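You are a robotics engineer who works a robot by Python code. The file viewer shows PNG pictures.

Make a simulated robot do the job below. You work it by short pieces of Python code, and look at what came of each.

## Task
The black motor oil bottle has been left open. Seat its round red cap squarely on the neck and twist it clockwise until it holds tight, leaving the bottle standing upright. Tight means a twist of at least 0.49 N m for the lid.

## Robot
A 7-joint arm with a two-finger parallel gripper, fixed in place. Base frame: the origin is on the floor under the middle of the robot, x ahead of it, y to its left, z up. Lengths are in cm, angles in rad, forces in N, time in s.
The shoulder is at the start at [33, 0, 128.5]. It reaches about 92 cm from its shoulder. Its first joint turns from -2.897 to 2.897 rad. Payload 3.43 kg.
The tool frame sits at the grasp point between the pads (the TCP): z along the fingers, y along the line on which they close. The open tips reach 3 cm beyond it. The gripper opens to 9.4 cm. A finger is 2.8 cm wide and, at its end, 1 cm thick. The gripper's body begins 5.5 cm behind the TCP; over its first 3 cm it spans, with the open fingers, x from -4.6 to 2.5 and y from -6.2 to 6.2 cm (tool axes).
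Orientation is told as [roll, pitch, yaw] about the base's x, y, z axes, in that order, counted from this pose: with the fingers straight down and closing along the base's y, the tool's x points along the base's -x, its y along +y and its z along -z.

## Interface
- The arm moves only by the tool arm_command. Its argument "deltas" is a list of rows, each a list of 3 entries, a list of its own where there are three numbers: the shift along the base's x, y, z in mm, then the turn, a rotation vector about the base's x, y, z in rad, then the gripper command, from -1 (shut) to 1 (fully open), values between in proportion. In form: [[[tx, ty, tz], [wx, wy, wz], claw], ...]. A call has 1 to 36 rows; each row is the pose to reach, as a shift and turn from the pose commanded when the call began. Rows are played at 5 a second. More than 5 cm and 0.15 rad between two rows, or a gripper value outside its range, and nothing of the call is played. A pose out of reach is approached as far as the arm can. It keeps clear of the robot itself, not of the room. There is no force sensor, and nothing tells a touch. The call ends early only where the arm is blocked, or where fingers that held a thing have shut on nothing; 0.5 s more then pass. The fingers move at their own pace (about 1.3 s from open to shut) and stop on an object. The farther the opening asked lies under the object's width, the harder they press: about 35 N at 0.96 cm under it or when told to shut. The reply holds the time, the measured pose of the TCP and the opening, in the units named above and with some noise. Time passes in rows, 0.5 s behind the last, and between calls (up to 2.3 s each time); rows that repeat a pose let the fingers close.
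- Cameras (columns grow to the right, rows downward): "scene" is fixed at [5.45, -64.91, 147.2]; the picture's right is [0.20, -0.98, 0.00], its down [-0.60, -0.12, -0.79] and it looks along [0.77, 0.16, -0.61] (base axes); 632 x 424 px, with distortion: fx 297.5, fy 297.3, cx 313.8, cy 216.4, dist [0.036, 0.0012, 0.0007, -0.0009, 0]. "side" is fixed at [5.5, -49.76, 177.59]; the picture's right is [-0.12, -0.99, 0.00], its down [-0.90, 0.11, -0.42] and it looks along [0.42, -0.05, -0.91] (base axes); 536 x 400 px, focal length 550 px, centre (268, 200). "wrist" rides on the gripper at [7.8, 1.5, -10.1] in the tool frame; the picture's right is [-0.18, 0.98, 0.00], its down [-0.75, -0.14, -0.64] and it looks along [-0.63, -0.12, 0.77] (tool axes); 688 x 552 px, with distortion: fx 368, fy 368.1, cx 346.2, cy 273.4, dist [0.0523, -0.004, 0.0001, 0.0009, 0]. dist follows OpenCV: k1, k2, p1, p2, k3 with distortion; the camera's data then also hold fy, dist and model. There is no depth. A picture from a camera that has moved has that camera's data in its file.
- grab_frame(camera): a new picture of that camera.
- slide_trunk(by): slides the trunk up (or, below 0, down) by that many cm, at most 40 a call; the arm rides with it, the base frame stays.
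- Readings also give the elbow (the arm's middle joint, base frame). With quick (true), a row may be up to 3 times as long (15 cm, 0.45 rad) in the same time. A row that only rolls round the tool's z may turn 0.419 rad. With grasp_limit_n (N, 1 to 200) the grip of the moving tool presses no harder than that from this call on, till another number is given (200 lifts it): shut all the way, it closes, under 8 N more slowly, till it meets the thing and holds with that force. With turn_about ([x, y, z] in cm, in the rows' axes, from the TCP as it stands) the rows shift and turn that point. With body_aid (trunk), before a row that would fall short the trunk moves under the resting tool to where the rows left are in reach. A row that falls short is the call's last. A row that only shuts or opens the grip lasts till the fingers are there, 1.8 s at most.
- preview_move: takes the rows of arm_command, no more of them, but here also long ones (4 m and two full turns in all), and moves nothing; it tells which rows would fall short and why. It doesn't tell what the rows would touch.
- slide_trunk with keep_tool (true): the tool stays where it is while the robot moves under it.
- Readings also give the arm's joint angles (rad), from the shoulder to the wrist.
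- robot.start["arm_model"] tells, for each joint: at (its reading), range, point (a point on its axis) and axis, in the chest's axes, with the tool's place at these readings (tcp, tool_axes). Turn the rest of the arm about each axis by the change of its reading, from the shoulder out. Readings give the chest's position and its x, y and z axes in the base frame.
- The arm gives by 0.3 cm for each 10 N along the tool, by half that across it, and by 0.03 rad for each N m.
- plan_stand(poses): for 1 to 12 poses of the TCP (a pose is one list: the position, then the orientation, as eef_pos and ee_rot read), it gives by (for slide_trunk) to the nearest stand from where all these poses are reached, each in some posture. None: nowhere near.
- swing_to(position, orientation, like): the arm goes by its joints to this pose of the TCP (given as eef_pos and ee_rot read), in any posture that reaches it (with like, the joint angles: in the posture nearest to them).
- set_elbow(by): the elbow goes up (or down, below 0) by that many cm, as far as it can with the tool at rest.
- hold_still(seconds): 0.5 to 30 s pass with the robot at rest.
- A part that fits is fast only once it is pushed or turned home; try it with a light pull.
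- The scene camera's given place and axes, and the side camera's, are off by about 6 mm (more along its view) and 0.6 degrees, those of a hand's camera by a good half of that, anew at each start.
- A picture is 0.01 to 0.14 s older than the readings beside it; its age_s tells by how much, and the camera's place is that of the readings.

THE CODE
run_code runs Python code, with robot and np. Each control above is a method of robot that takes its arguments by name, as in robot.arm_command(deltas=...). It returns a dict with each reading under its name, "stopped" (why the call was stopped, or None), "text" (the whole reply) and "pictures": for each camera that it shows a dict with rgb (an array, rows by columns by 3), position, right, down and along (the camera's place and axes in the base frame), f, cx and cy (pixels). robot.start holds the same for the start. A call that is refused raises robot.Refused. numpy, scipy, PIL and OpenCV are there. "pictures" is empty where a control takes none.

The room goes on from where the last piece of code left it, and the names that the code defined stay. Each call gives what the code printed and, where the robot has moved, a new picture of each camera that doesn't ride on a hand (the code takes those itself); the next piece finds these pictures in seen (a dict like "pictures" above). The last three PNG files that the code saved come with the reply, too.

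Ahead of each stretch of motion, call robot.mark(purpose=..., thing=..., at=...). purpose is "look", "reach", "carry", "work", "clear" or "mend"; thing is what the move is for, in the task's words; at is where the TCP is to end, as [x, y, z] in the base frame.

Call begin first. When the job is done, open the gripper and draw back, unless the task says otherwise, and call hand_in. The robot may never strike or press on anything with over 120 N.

Request:
begin()

```text
The code runs in /workdir/runs/start0.
time_s: 0.0
eef_pos: [28.09, -46.81, 130.28]
ee_rot: [0.0, -0.001, 0.0]
gripper_width: 9.41
joint angles: [0.794, 1.901, 1.192, 1.901, 1.126, 1.798, 0.332]
elbow: [54.81, -27.09, 141.78]
trunk travel left (down, up): [-48.0, 13.0]
chest position: [33.01, 0.04, 128.41]
chest axes: [[1.0, 0.0002, -0.0001], [-0.0002, 1.0, 0.0001], [0.0001, -0.0001, 1.0]]
at 0 s; pictures: scene, side
```

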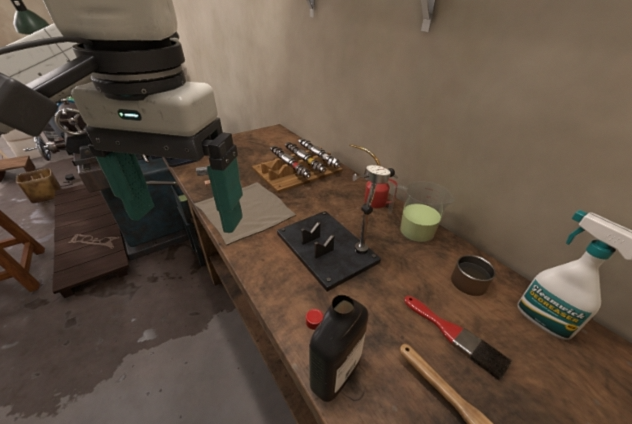

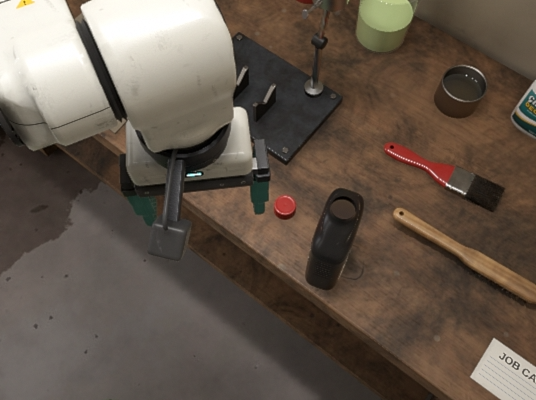

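```python
import cv2, json
from PIL import Image
st=robot.start
print({k:v for k,v in st.items() if k not in ('pictures',)})
for k,p in st['pictures'].items():
    print(k,{a:b for a,b in p.items() if a!='rgb'})
def crop(p,box,s,name):
    im=Image.fromarray(p['rgb']).crop(box)
    im=im.resize((im.width*s,im.height*s),Image.BICUBIC); im.save(name)
crop(st['pictures']['scene'],(280,270,400,410),7,'a.png')
crop(st['pictures']['side'],(260,170,390,300),7,'b.png')
w=robot.grab_frame(camera='wrist')
p=w['pictures']['wrist']; print({a:b for a,b in p.items() if a!='rgb'})
Image.fromarray(p['rgb']).save('c.png')
```

```text
{'stopped': None, 'text': 'time_s: 0.0\neef_pos: [28.09, -46.81, 130.28]\nee_rot: [0.0, -0.001, 0.0]\ngripper_width: 9.41\njoint angles: [0.794, 1.901, 1.192, 1.901, 1.126, 1.798, 0.332]\nelbow: [54.81, -27.09, 141.78]\ntrunk travel left (down, up): [-48.0, 13.0]\nchest position: [33.01, 0.04, 128.41]\nchest axes: [[1.0, 0.0002, -0.0001], [-0.0002, 1.0, 0.0001], [0.0001, -0.0001, 1.0]]', 'time_s': 0.0, 'eef_pos': [28.09, -46.81, 130.28], 'ee_rot': [0.0, -0.001, 0.0], 'gripper_width': 9.41, 'joint angles': [0.794, 1.901, 1.192, 1.901, 1.126, 1.798, 0.332], 'elbow': [54.81, -27.09, 141.78], 'trunk travel left (down, up)': [-48.0, 13.0], 'chest position': [33.01, 0.04, 128.41], 'chest axes': [[1.0, 0.0002, -0.0001], [-0.0002, 1.0, 0.0001], [0.0001, -0.0001, 1.0]], 'arm_model': {'at': [0.79343, 1.90066, 1.19258, 1.90066, 1.12574, 1.79769, 0.33214], 'range': [[-2.86234, 2.86234], [-1.15192, 2.16421], [-2.56563, 2.56563], [0.03491, 2.56563], [-2.86234, 2.86234], [-2.00713, 2.00713], [-3.00197, 3.00197]], 'point': [[-0.02, 0.01, 10.03], [-0.02, 0.01, 0.03], [7.37, -7.49, 3.63], [21.8, -27.13, 13.36], [13.55, -33.56, 17.31], [-4.95, -46.77, 22.35], [-4.95, -46.77,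 15.35]], 'axis': [[0.0001, -0.0001, -1.0], [-0.7128, -0.7014, 0.0], [0.6635, -0.6744, 0.324], [-0.0519, -0.4736, -0.8792], [-0.921, -0.3176, 0.2255], [0.326, -0.9454, 0.0002], [-0.0005, -0.0004, -1.0]], 'slides': [False, False, False, False, False, False, False], 'tcp': [-4.96, -46.78, 1.85], 'tool_axes': [[-1.0, 0.0, 0.0005], [0.0, 1.0, -0.0004], [-0.0005, -0.0004, -1.0]]}}
scene {'position': array([  5.45, -64.91, 147.2 ]), 'right': array([ 0.2003, -0.9797,  0.    ]), 'down': array([-0.6009, -0.1228, -0.7899]), 'along': array([ 0.7739,  0.1582, -0.6133]), 'f': 297.5, 'cx': 313.8, 'cy': 216.4, 'fy': 297.3, 'dist': array([ 0.036 ,  0.0012,  0.0007, -0.0009,  0.    ]), 'model': 'radial', 'age_s': 0.107}
wrist {'position': array([ 20.45, -45.39, 140.47]), 'right': array([ 1.840e-01,  9.829e-01, -3.000e-04]), 'down': array([ 0.7544, -0.141 ,  0.6411]), 'along': array([ 0.6301, -0.1182, -0.7675]), 'f': 368.0, 'cx': 346.2, 'cy': 273.4, 'fy': 368.1, 'dist': array([ 0.0523, -0.004 ,  0.0001,  0.0009,  0.    ]), 'model': 'radial', 'age_s': 0.032}
side {'position': array([  5.5 , -49.76, 177.59]), 'right': array([-0.1216, -0.9926,  0.    ]), 'down': array([-0.9009,  0.1104, -0.4199]), 'along': array([ 0.4167, -0.0511, -0.9076]), 'f': 549.5, 'cx': 268.0, 'cy': 200.0, 'age_s': 0.114}
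{'position': array([ 20.45, -45.39, 140.47]), 'right': array([ 1.840e-01,  9.829e-01, -3.000e-04]), 'down': array([ 0.7544, -0.141 ,  0.6411]), 'along': array([ 0.6301, -0.1182, -0.7675]), 'f': 368.0, 'cx': 346.2, 'cy': 273.4, 'fy': 368.1, 'dist': array([ 0.0523, -0.004 ,  0.0001,  0.0009,  0.    ]), 'model': 'radial', 'age_s': 0.032}
at 0 s; pictures: a.png, b.png, c.png
```

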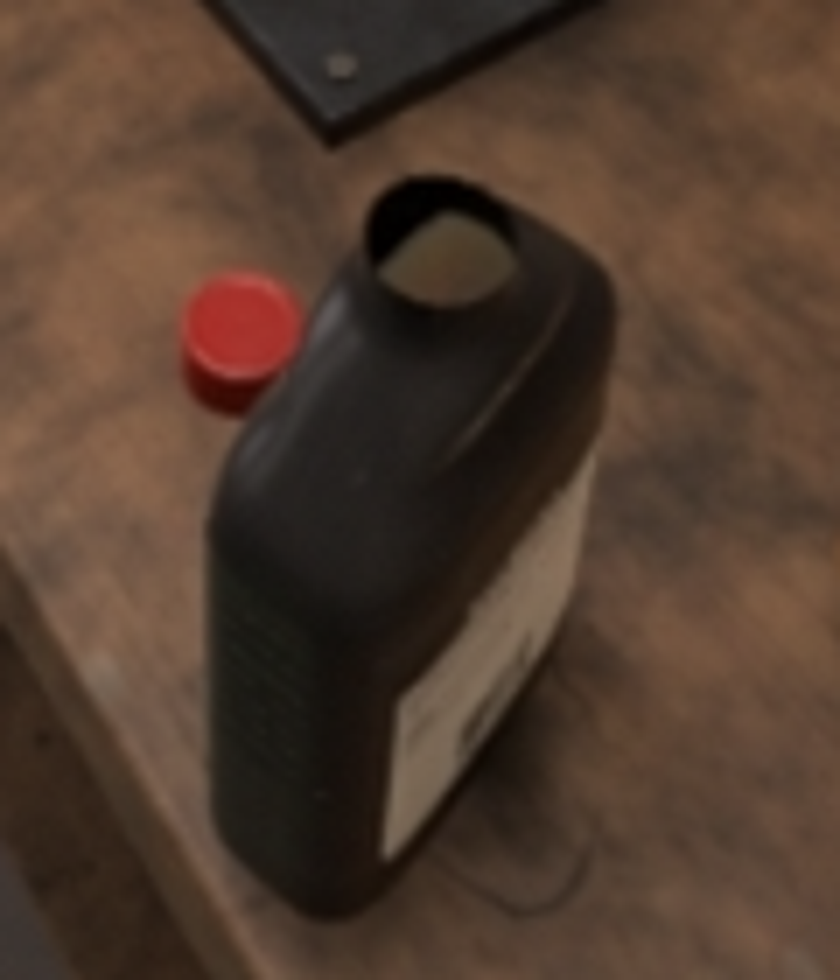

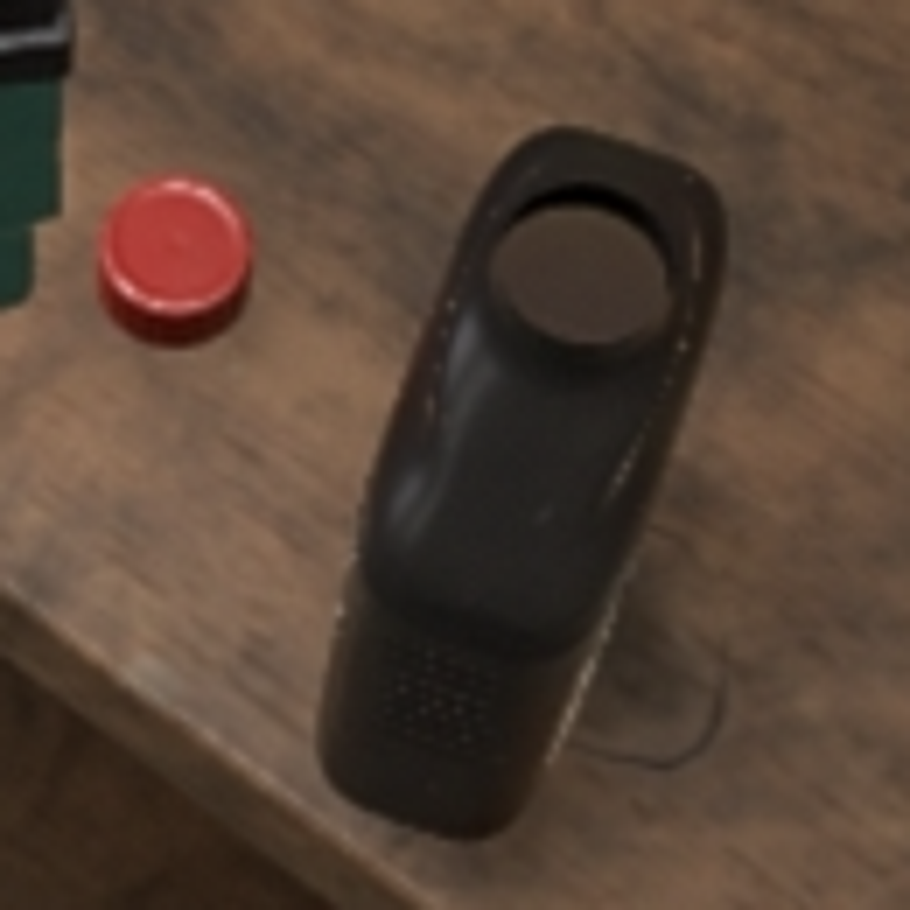

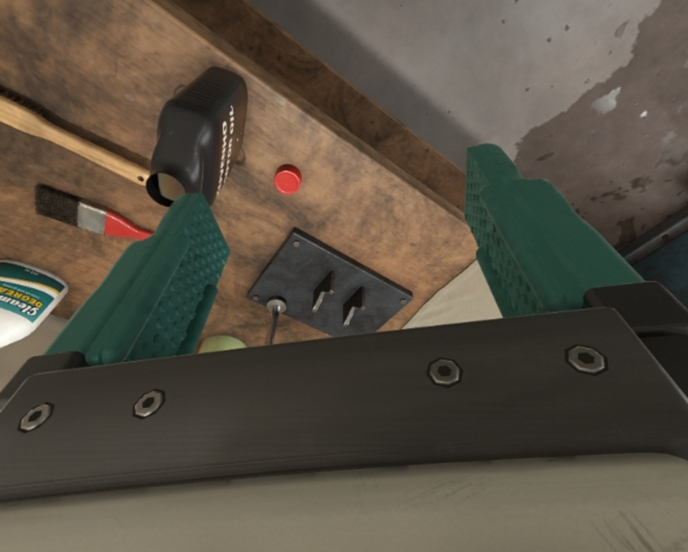

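```python
P0={'scene':st['pictures']['scene'],'side':st['pictures']['side'],'wrist':p}
def K(c): return np.array([[c['f'],0,c['cx']],[0,c.get('fy',c['f']),c['cy']],[0,0,1.]])
def D(c): return np.array(c.get('dist',np.zeros(5)),float)
def Rm(c): return np.array([c['right'],c['down'],c['along']],float)
def ray(c,uv):
    n=cv2.undistortPoints(np.array([[uv]],float),K(c),D(c))[0,0]
    d=Rm(c).T@np.array([n[0],n[1],1]); return np.array(c['position'],float),d/np.linalg.norm(d)
def proj(c,X):
    X=np.atleast_2d(np.array(X,float)); Y=(X-c['position'])@Rm(c).T
    return cv2.projectPoints(Y,np.zeros(3),np.zeros(3),K(c),D(c))[0][:,0]
def tri(obs):
    A=np.zeros((3,3));b=np.zeros(3)
    for c,uv in obs:
        o,d=ray(c,uv);M=np.eye(3)-np.outer(d,d);A+=M;b+=M@o
    X=np.linalg.solve(A,b)
    return X,[np.round(proj(c,X)[0]-uv,1) for c,uv in obs]
def onz(c,uv,z):
    o,d=ray(c,uv);return o+d*(z-o[2])/d[2]
crop(p,(130,50,320,220),5,'a.png')
crop(p,(230,210,430,350),5,'b.png')
im=Image.new('RGB',(1500,800))
im.paste(Image.fromarray(P0['scene']['rgb']).crop((270,200,395,300)).resize((750,600),Image.BICUBIC),(0,0))
im.paste(Image.fromarray(P0['side']['rgb']).crop((225,25,350,175)).resize((625,750),Image.BICUBIC),(800,0))
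im.save('c.png')
```

```text
at 0 s; pictures: a.png, b.png, c.png
```

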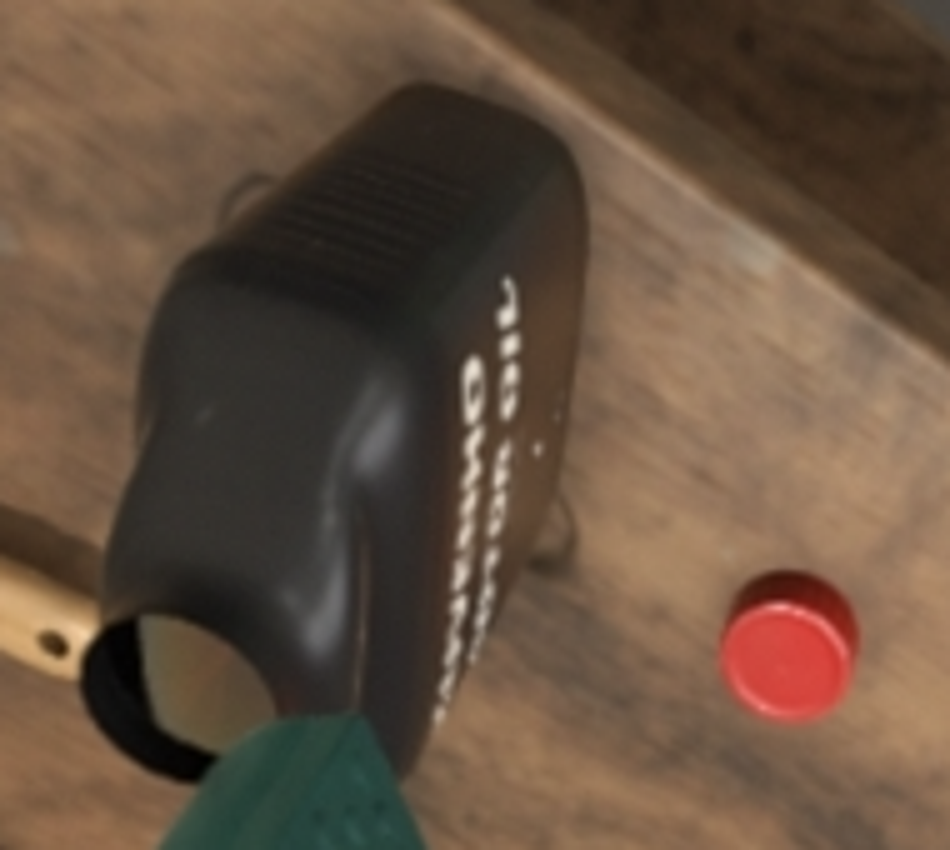

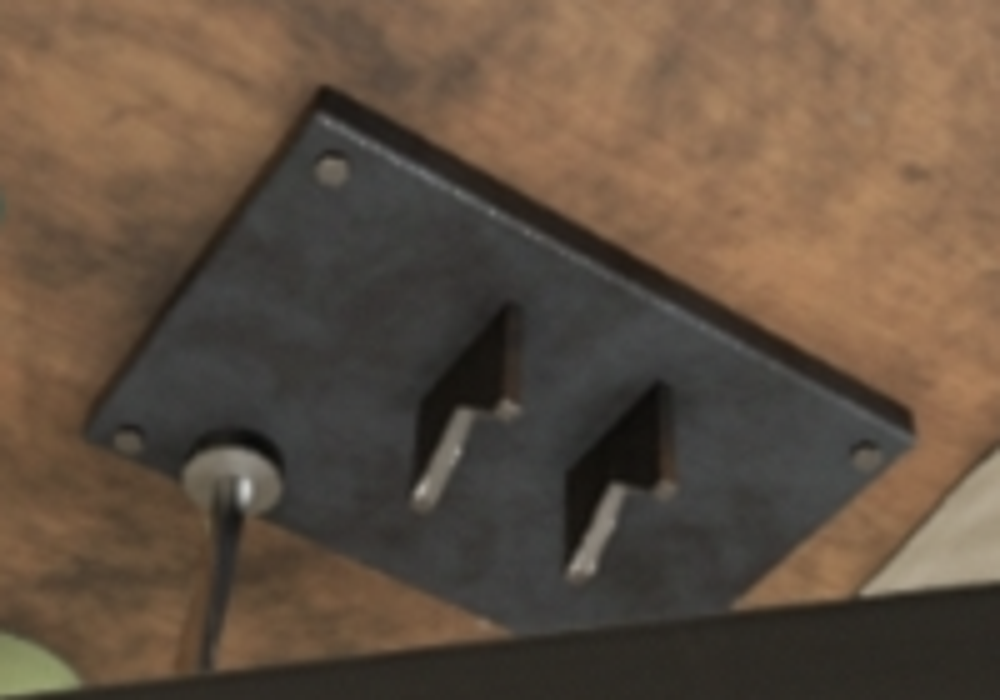

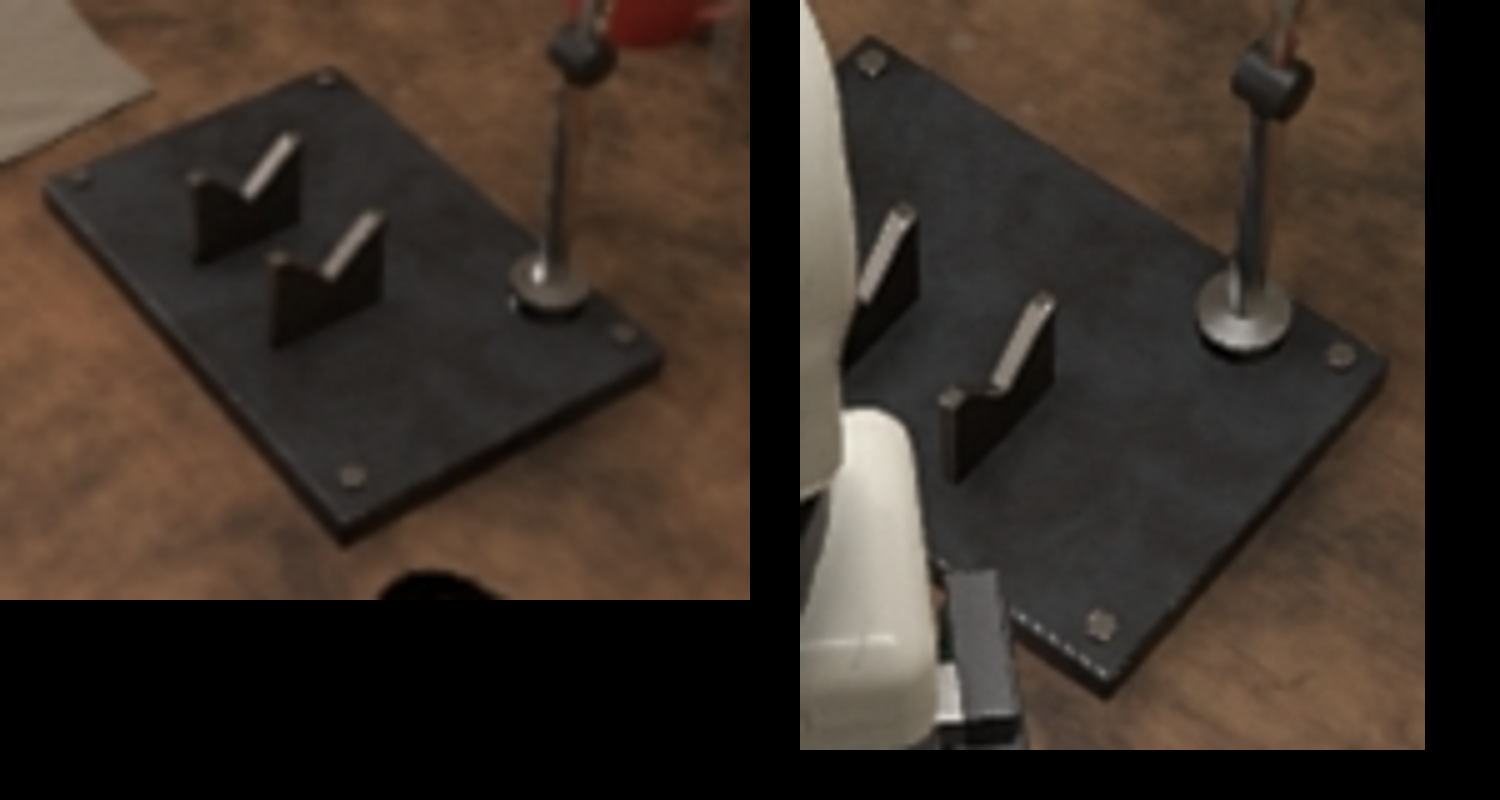

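```python
def uv(x0,y0,s,X,Y): return np.array([x0+X/s-0.5,y0+Y/s-0.5])
S,Sd,W=P0['scene'],P0['side'],P0['wrist']
pts={
'cap':[(S,uv(280,270,7,241,325)),(Sd,uv(260,170,7,176,243)),(W,uv(130,50,5,786,662))],
'neck':[(S,uv(280,270,7,442,241)),(Sd,uv(260,170,7,581,265)),(W,uv(130,50,5,179,697))],
's1':[(S,uv(270,200,6,352,476)),(Sd,uv(225,25,5,300,625)),(W,uv(230,210,5,331,169))],
's2':[(S,uv(270,200,6,624,332)),(Sd,uv(225,25,5,541,354)),(W,uv(230,210,5,127,440))],
's3':[(S,uv(270,200,6,80,180)),(W,uv(230,210,5,866,456))],
's4':[(S,uv(270,200,6,325,78)),(Sd,uv(225,25,5,71,61))],
'hole':[(S,np.array([406,348.])),(Sd,np.array([400,213.5])),(W,uv(130,50,5,53,644))],
}
for k,o in pts.items():
    print(k,*tri(o))
    if len(o)==3:
        print('   ',tri(o[:2])[0].round(1),tri(o[1:])[0].round(1),tri(o[::2])[0].round(1))
```

```text
cap [ 42.65715853 -57.63349391  91.64763206] [array([ 1.4, -3.3]), array([2.7, 6. ]), array([4.1, 2. ])]
    [ 45.2 -57.3  87.3] [ 40.8 -56.9  96.8] [ 41.6 -57.7  92.5]
neck [ 33.09888842 -63.6553986  110.2903267 ] [array([ 0.2, -4. ]), array([3.7, 6.6]), array([6.2, 3.5])]
    [ 35.5 -63.8 106.5] [ 32.5 -62.8 112.6] [ 32.4 -63.8 110.5]
s1 [ 53.21566836 -59.08729506  91.73228318] [array([ 1.6, -2.8]), array([2.8, 6. ]), array([4.7, 1.7])]
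    [ 56.5 -58.8  87.3] [ 52.3 -58.8  94. ] [ 51.3 -59.1  93.4]
s2 [ 63.45921445 -69.51174946  91.91371635] [array([ 1.9, -2.6]), array([2.3, 6.4]), array([4.7, 1.8])]
    [ 68.  -69.9  86.9] [ 63.4 -69.6  92.6] [ 60.8 -69.   93.9]
s3 [ 66.22601413 -43.84905918  93.6332333 ] [array([ 0.7, -1.6]), array([ 0.3, -2.8])]
s4 [ 84.63617649 -52.75061965  87.22330926] [array([ 1.9, -1.2]), array([-2.5,  2.6])]
hole [ 37.3817302  -75.7187354   94.86812882] [array([ 0.4, -3.6]), array([2.1, 5.8]), array([3.5, 2.5])]
    [ 40.7 -77.3  88.5] [ 36.9 -74.8  96.9] [ 36.7 -75.7  95.1]
at 0 s; pictures: none, as the robot has not moved
```

```python
from scipy.spatial.transform import Rotation as Rot
from scipy.optimize import least_squares
def avg_frames(cam,n=6):
    fs=[robot.grab_frame(camera=cam) for i in range(n)]
    c=dict(fs[0]['pictures'][cam])
    c['rgb']=np.clip(np.mean([f['pictures'][cam]['rgb'].astype(float) for f in fs],0)+.5,0,255).astype(np.uint8)
    for k in ('position','right','down','along'):
        c[k]=np.mean([f['pictures'][cam][k] for f in fs],0)
    return c,fs
W,fs=avg_frames('wrist'); print(fs[0].keys()); print(fs[0]['text']); print([f['pictures']['wrist']['position'] for f in fs])
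S,_=avg_frames('scene'); Sd,_=avg_frames('side')
def ortho(c,z,x0=10,x1=80,y0=-105,y1=-35,res=0.1):
    xs=np.arange(x1,x0,-res); ys=np.arange(y1,y0,-res)
    Y,X=np.meshgrid(ys,xs)
    Pw=np.stack([X.ravel(),Y.ravel(),np.full(X.size,z)],1)
    u=proj(c,Pw).reshape(X.shape+(2,)).astype(np.float32)
    return cv2.remap(c['rgb'],u[...,0],u[...,1],cv2.INTER_CUBIC),u
os_=[ortho(c,90)[0] for c in (S,Sd,W)]
Image.fromarray(np.hstack(os_)).save('a.png')
r=robot.preview_move(deltas=[[[146,-108,-150],[0,0,3.1],0.3]])
print(r['text'])
```

```text
dict_keys(['stopped', 'text', 'taken', 'pictures'])
taken
[array([ 20.45, -45.39, 140.47]), array([ 20.45, -45.39, 140.47]), array([ 20.45, -45.39, 140.47]), array([ 20.45, -45.39, 140.47]), array([ 20.45, -45.39, 140.47]), array([ 20.45, -45.39, 140.47])]
every row is in reach
at 0 s; pictures: scene, side
```

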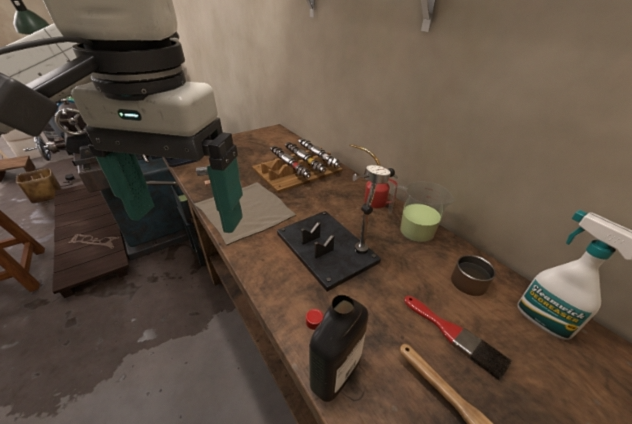

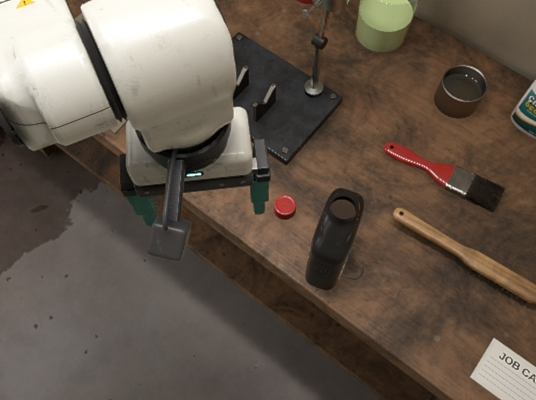

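View /workdir/runs/start0/a.png

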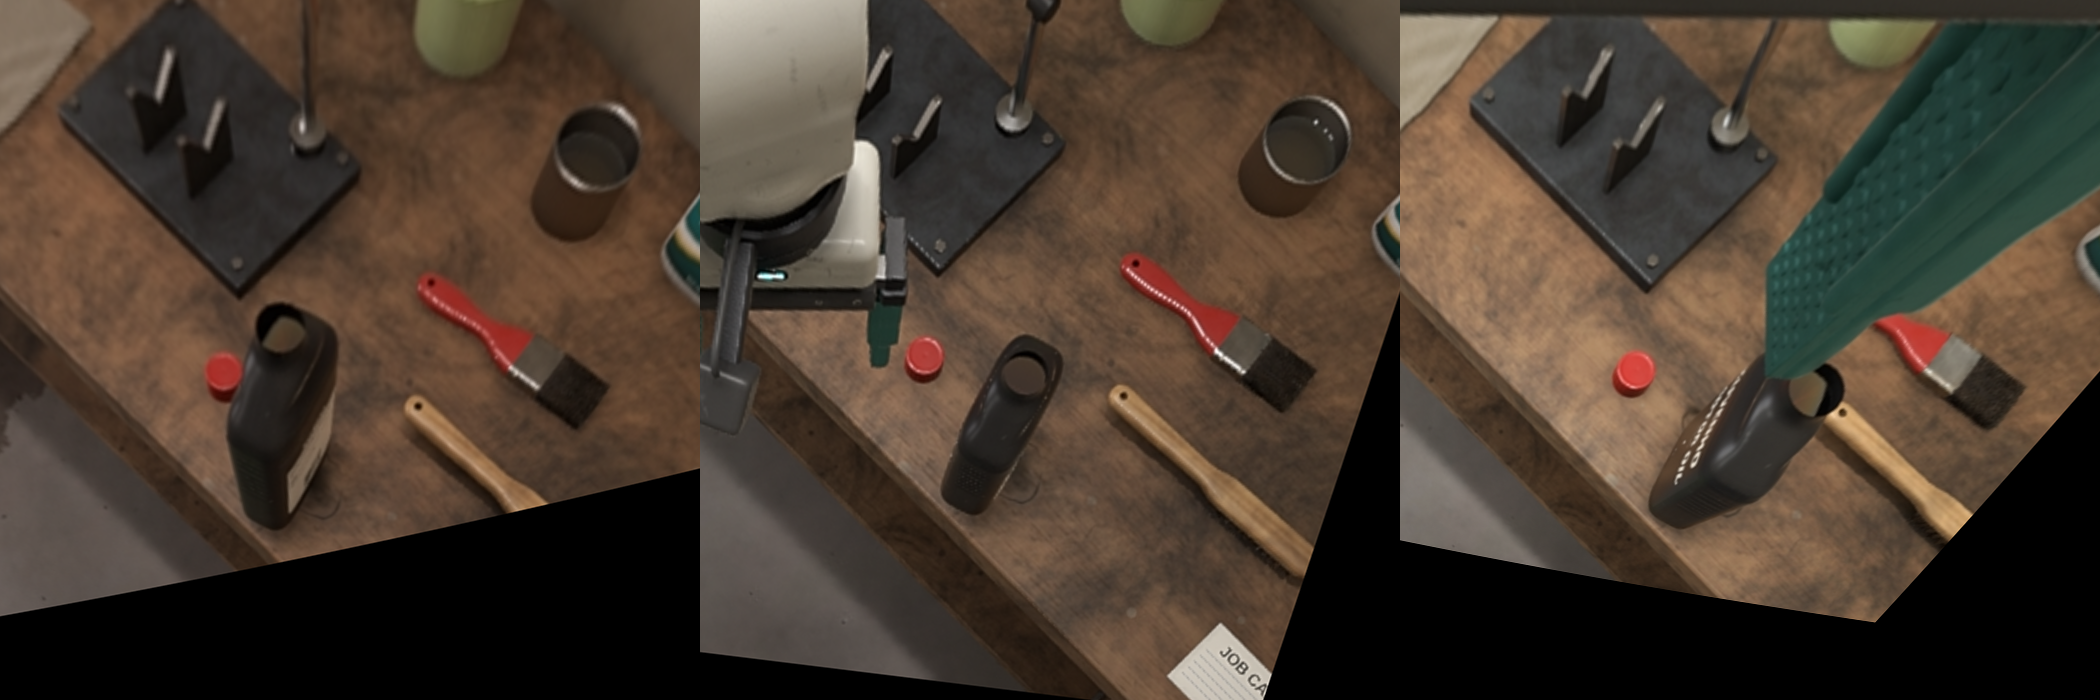

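```python
def corr(c,x):
    c2=dict(c); R=Rm(c)
    U,_,Vt=np.linalg.svd(R); R=U@Vt
    c2['position']=np.array(c['position'])+R.T@x[:3]
    R2=Rot.from_rotvec(x[3:6]).as_matrix()@R
    c2['right'],c2['down'],c2['along']=R2
    return c2
def prep(o):
    g=np.log(cv2.cvtColor(o,cv2.COLOR_RGB2GRAY).astype(np.float32)+10)
    return cv2.GaussianBlur(g,(0,0),1.5)-cv2.GaussianBlur(g,(0,0),8)
def woodmask(o):
    h=cv2.cvtColor(cv2.GaussianBlur(o,(0,0),1),cv2.COLOR_RGB2HSV)
    return (h[...,0]>=6)&(h[...,0]<=19)&(h[...,1]>45)&(h[...,2]>45)
def match(c1,c2,z,box,res=0.1,hw=22,sr=30,step=30,th=0.75,maskf=woodmask,ok=None):
    o1,u1=ortho(c1,z,*box,res);o2,u2=ortho(c2,z,*box,res)
    g1,g2=prep(o1),prep(o2);m1,m2=maskf(o1),maskf(o2);out=[]
    H,Wd=g1.shape
    for i in range(hw+sr,H-hw-sr-1,step):
        for j in range(hw+sr,Wd-hw-sr-1,step):
            X=np.array([box[1]-i*res,box[3]-j*res])
            if ok is not None and not ok(X): continue
            if m1[i-hw-4:i+hw+5,j-hw-4:j+hw+5].mean()<0.995: continue
            t=g1[i-hw:i+hw+1,j-hw:j+hw+1]
            r=cv2.matchTemplate(g2[i-hw-sr:i+hw+sr+1,j-hw-sr:j+hw+sr+1],t,cv2.TM_CCOEFF_NORMED)
            a,b=np.unravel_index(r.argmax(),r.shape)
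            if r[a,b]<th or min(a,b)==0 or max(a,b)==2*sr: continue
            i2,j2=i+a-sr,j+b-sr
            if m2[max(i2-hw-4,0):i2+hw+5,max(j2-hw-4,0):j2+hw+5].mean()<0.995: continue
            Hs=np.array([[r[a+1,b]+r[a-1,b]-2*r[a,b],(r[a+1,b+1]+r[a-1,b-1]-r[a+1,b-1]-r[a-1,b+1])/4],[0,r[a,b+1]+r[a,b-1]-2*r[a,b]]]);Hs[1,0]=Hs[0,1]
            ev=np.linalg.eigvalsh(-Hs)
            if ev[0]<0.2*ev[1]: continue
            d=-np.linalg.solve(Hs,[(r[a+1,b]-r[a-1,b])/2,(r[a,b+1]-r[a,b-1])/2])
            X2=np.array([box[1]-(i2+d[0])*res,box[3]-(j2+d[1])*res])
            out.append((proj(c1,[*X,z])[0],proj(c2,[*X2,z])[0],X,X2-X,r[a,b]))
    return out
# bench top: beyond front edge line through (52,-35),(24,-63)
ontop=lambda X: ((X[0]-52)-(X[1]+35))/np.sqrt(2)>4 and ((X[0]-52)-(X[1]+35))/np.sqrt(2)<52
box=(5,95,-110,-30)
M={}
M[('side','scene')]=match(Sd,S,90,box,ok=ontop)
M[('side','w0')]=match(Sd,W,90,box,ok=ontop)
M[('scene','w0')]=match(S,W,90,box,ok=ontop)
for k,v in M.items(): print(k,len(v),np.median([m[3] for m in v],0),np.std([m[3] for m in v],0))
fb=(0,160,-110,70)
Image.fromarray(np.hstack([ortho(c,0,*fb,0.3)[0] for c in (S,Sd,W)])).save('a.png')
im=Image.new('RGB',(1500,900))
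im.paste(Image.fromarray(S['rgb']).crop((90,140,260,245)).resize((850,525),Image.BICUBIC),(0,0))
im.paste(Image.fromarray(Sd['rgb']).crop((115,160,285,235)).resize((850,375),Image.BICUBIC),(0,525))
im.paste(Image.fromarray(W['rgb']).crop((150,180,250,270)).resize((500,450),Image.BICUBIC),(900,0))
im.paste(Image.fromarray(W['rgb']).crop((450,135,550,225)).resize((500,450),Image.BICUBIC),(900,450))
im.save('b.png')
```

```text
('side', 'scene') 53 [-2.29718741  0.43789782] [0.45009704 0.24257396]
('side', 'w0') 29 [-1.56887152 -0.4914422 ] [0.28982887 0.15436666]
('scene', 'w0') 36 [ 0.81297467 -0.56299007] [0.29011863 0.28080841]
at 0 s; pictures: a.png, b.png
```

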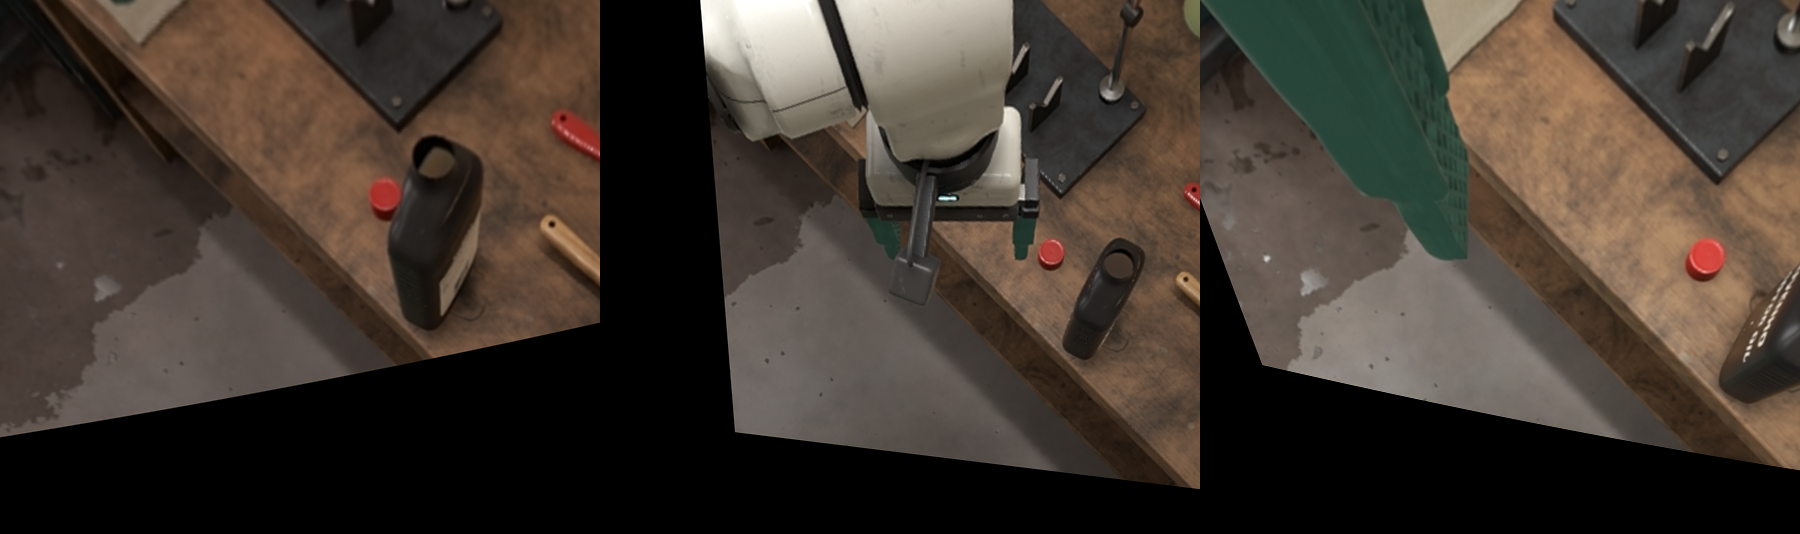

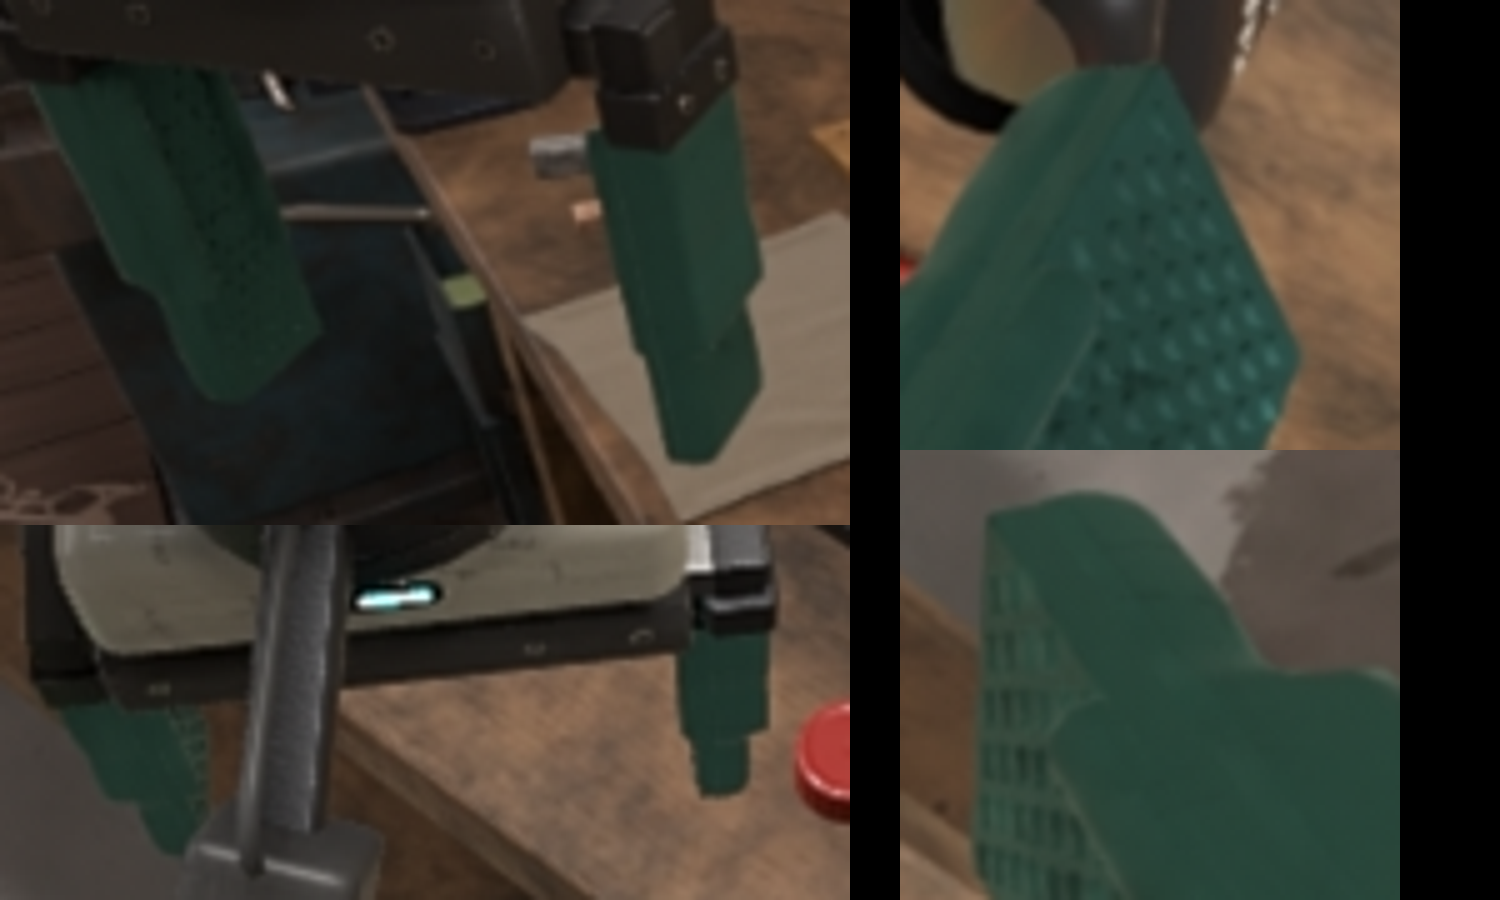

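```python
def floormask(o):
    h=cv2.cvtColor(cv2.GaussianBlur(o,(0,0),1),cv2.COLOR_RGB2HSV)
    return (h[...,1]<70)&(h[...,2]>35)
MF={}
okf=lambda X: (X[0]<70+ (X[1]+15)*1.0) and X[0]<62
MF[('side','scene')]=match(Sd,S,0,(0,130,-90,80),0.25,hw=18,sr=25,step=25,th=0.7,maskf=floormask,ok=okf)
MF[('side','w0')]=match(Sd,W,0,(0,130,-90,80),0.25,hw=18,sr=25,step=25,th=0.7,maskf=floormask,ok=okf)
MF[('scene','w0')]=match(S,W,0,(0,130,-90,80),0.25,hw=18,sr=25,step=25,th=0.8,maskf=floormask,ok=lambda X:X[0]<85+X[1])
for k,v in MF.items(): print(k,len(v),np.median([m[3] for m in v],0),np.std([m[3] for m in v],0))
V={'scene':(S,'scene'),'side':(Sd,'side'),'w0':(W,'wrist')}
nm={id(P0['scene']):'scene',id(P0['side']):'side',id(P0['wrist']):'w0'}
FP={k:[(nm[id(c)],u) for c,u in o] for k,o in pts.items()}
FP['g1']=[('w0',np.array([586,359.])),('scene',uv(90,140,5,40,5)),('side',uv(115,160,5,160,163))]
FP['g2']=[('w0',np.array([445,371.])),('scene',uv(90,140,5,138,14))]
FP['g3']=[('w0',np.array([149,403.])),('scene',uv(90,140,5,381,39)),('side',uv(115,160,5,534,123))]
FP['g4']=[('w0',np.array([36,416.])),('scene',uv(90,140,5,484,49)),('side',uv(115,160,5,641,111))]
def onzN(c,U,z):
    n=cv2.undistortPoints(np.array(U,float).reshape(-1,1,2),K(c),D(c))[:,0]
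    d=np.c_[n,np.ones(len(n))]@Rm(c); o=np.array(c['position'])
    return o+d*((z-o[2])/d[:,2])[:,None]
KP=[]  # (view, uv, world point, sigma)
def BA(verbose=True):
    wv=[k for k,v in V.items() if v[1]=='wrist']
    idx={'scene':0,'side':6,'wrist':12}
    def cams(x):
        C={}
        for k,(c,t) in V.items():
            d=x[idx[t]:idx[t]+6].copy()
            if t=='wrist': i=19+6*wv.index(k); d=d+x[i:i+6]
            C[k]=corr(c,d)
        return C
    sig=np.r_[[.4,.4,.7,.007,.007,.007]*2,[.22,.22,.35,.004,.004,.004],[100],[.03,.03,.03,.001,.001,.001]*len(wv)]
    def res(x):
        C=cams(x);r=[x/sig]
        for MM,z,s in ((M,90+x[18],0.5),(MF,0,0.6)):
            for (a,b),v in MM.items():
                if not len(v): continue
                X=onzN(C[a],[m[0] for m in v],z)
                e=((proj(C[b],X)-np.array([m[1] for m in v]))/s).ravel()
                r.append(np.sign(e)*np.sqrt(2*np.log1p(e*e/2)))
        for k,o in FP.items():
            X=tri([(C[a],u) for a,u in o])[0]
            for a,u in o: r.append((proj(C[a],X)[0]-u)/0.7)
        for a,u,X,s in KP: r.append((proj(C[a],X)[0]-u)/s)
        return np.concatenate(r)
    sol=least_squares(res,np.zeros(len(sig)),x_scale=np.minimum(sig,1))
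    x=sol.x;C=cams(x);cov=np.linalg.inv(sol.jac.T@sol.jac)
    if verbose:
        np.set_printoptions(suppress=True,precision=4,linewidth=150)
        print('cost',sol.cost,len(sol.fun),'table',90+x[18],np.sqrt(cov[18,18]))
        print(x[:18].reshape(3,6));print(np.sqrt(np.diag(cov))[:18].reshape(3,6));print(x[19:].reshape(-1,6))
        for k,o in FP.items(): print(k,*tri([(C[a],u) for a,u in o]))
    return x,C
xB,C=BA()
```

```text
('side', 'scene') 9 [-2.97791382  0.34054442] [0.18217334 0.10303766]
('side', 'w0') 13 [-1.84892176 -1.33018027] [0.11390213 0.04641201]
('scene', 'w0') 43 [ 1.59693701 -1.8200555 ] [0.29088545 0.14540238]
cost 51.836197037699954 451 table 88.20021137782966 0.2554680069023464
[[ 0.0689 -0.1833 -0.7064 -0.0036 -0.0143  0.0005]
 [ 0.4574  0.3375 -0.2441  0.0068 -0.0061 -0.0011]
 [ 0.1719  0.0248  0.3414  0.0007 -0.0013  0.0046]]
[[0.1921 0.1816 0.2966 0.0017 0.0026 0.0022]
 [0.1833 0.1928 0.3429 0.0018 0.0019 0.0029]
 [0.1772 0.1757 0.2693 0.0019 0.0023 0.0026]]
[[ 0.0032  0.0005  0.0025  0.     -0.0001  0.0003]]
cap [ 43.1433 -58.3113  90.3219] [array([ 0.1, -0.1]), array([-0.2,  0.3]), array([-0. ,  0.3])]
neck [ 33.4443 -64.3879 109.2783] [array([-0.4,  0.1]), array([0.6, 0.2]), array([0.4, 0.6])]
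s1 [ 53.7275 -59.8038  90.7205] [array([-0. ,  0.1]), array([0.2, 0.3]), array([0.2, 0.4])]
s2 [ 64.3113 -70.5184  90.7275] [array([-0. ,  0.2]), array([0.1, 0.3]), array([0.1, 0.6])]
s3 [ 70.1979 -43.6163  90.3339] [array([ 0. , -0.1]), array([ 0. , -0.1])]
s4 [ 80.8786 -54.216   90.4318] [array([ 0.1, -0. ]), array([-0.1,  0.1])]
hole [ 38.0973 -77.1493  92.8054] [array([-0.2,  0.2]), array([ 0.1, -0.3]), array([-0.1, -0. ])]
g1 [ 25.1637 -42.9409 137.184 ] [array([-0.3, -1.1]), array([ 0.2, -0.3]), array([-0.1,  0.2])]
g2 [ 25.1547 -44.7097 137.1916] [array([-0. , -0.1]), array([ 0., -0.])]
g3 [ 25.1405 -49.0466 137.206 ] [array([-0.3,  0.2]), array([0.1, 0. ]), array([-0.1,  0. ])]
g4 [ 25.1395 -50.824  137.2084] [array([0.3, 1. ]), array([-0.1,  0.1]), array([0.1, 0. ])]
at 0 s; pictures: none, as the robot has not moved
```

```python
def circ(c,r,n=60): 
    t=np.linspace(0,2*np.pi,n);return np.array(c)+np.c_[r*np.cos(t),r*np.sin(t),0*t]
def overlay(c,box,s,curves,gain=1.0):
    im=Image.fromarray(c['rgb']).crop(box); im=np.array(im.resize((im.width*s,im.height*s),Image.BICUBIC))
    if gain!=1: im=(255*(im/255.)**(1/gain)).astype(np.uint8)
    for cu in curves:
        u=(proj(c,cu)-np.array(box[:2])+0.5)*s-0.5
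        cv2.polylines(im,[np.round(u*16).astype(np.int32)],False,(0,255,255),1,cv2.LINE_AA,4)
    return im
def hcat(ims):
    h=max(i.shape[0] for i in ims)
    return np.hstack([np.pad(i,((0,h-i.shape[0]),(0,4),(0,0))) for i in ims])
def rrect(c,ang,a,b,r,z):
    P=[]
    for k,(sx,sy) in enumerate([(1,1),(-1,1),(-1,-1),(1,-1)]):
        for t in np.linspace(0,np.pi/2,6)+k*np.pi/2: P.append([sx*(a-r)+r*np.cos(t),sy*(b-r)+r*np.sin(t)])
    P=np.array(P+[P[0]])@np.array([[np.cos(ang),np.sin(ang)],[-np.sin(ang),np.cos(ang)]])+c
    return np.c_[P,np.full(len(P),z)]
cap=np.array([43.14,-58.31,90.32]);neck=np.array([33.44,-64.39,109.28])
ang=-0.52;bc=neck[:2]-1.9*np.array([np.cos(ang),np.sin(ang)])
cur=[circ(cap,1.8),circ([*cap[:2],88.3],1.8),circ(neck,1.7),rrect(bc,ang,5.1,2.5,1.2,88.4),rrect(bc,ang,5.1,2.5,1.2,104)]
Image.fromarray(hcat([overlay(C['scene'],(295,285,385,410),6,cur,1.4),overlay(C['side'],(265,175,375,300),6,cur,1.4),overlay(C['w0'],(135,55,310,215),4,cur,1.4)])).save('a.png')
p0=np.array(st['eef_pos'])
for name,tgt in (('cap',[43.1,-58.3,91.8]),('neck',[33.4,-64.4,111.5])):
    for yw in (3.0,3.3,3.5,3.7,3.9,-2.2,-2.5,-2.8):
        r=robot.preview_move(deltas=[[list((np.array(tgt)-p0)*10),[0,0,yw],0.3]])
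        print(name,yw,r['text'][:300])
```

```text
cap 3.0 every row is in reach
cap 3.3 every row is in reach
cap 3.5 every row is in reach
cap 3.7 every row is in reach
cap 3.9 every row is in reach
cap -2.2 every row is in reach
cap -2.5 would fall short: row 1 (row 1: joint 7 at its end (1 is at the shoulder); short by 4.2 cm and 0.244 rad; another posture of the arm reaches the last pose; with body_aid the robot looks for a place from which the rows are in reach)
cap -2.8 would fall short: row 1 (row 1: joint 7 at its end (1 is at the shoulder); short by 7.6 cm and 0.489 rad; another posture of the arm reaches the last pose; with body_aid the robot looks for a place from which the rows are in reach)
neck 3.0 every row is in reach
neck 3.3 every row is in reach
neck 3.5 every row is in reach
neck 3.7 every row is in reach
neck 3.9 every row is in reach
neck -2.2 every row is in reach
neck -2.5 would fall short: row 1 (row 1: joint 7 at its end (1 is at the shoulder); short by 2.4 cm and 0.227 rad; another posture of the arm reaches the last pose; with body_aid the robot looks for a place from which the rows are in reach)
neck -2.8 would fall short: row 1 (row 1: joint 7 at its end (1 is at the shoulder); short by 4.6 cm and 0.489 rad; another posture of the arm reaches the last pose; with body_aid the robot looks for a place from which the rows are in reach)
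at 0 s; pictures: scene, side, a.png
```

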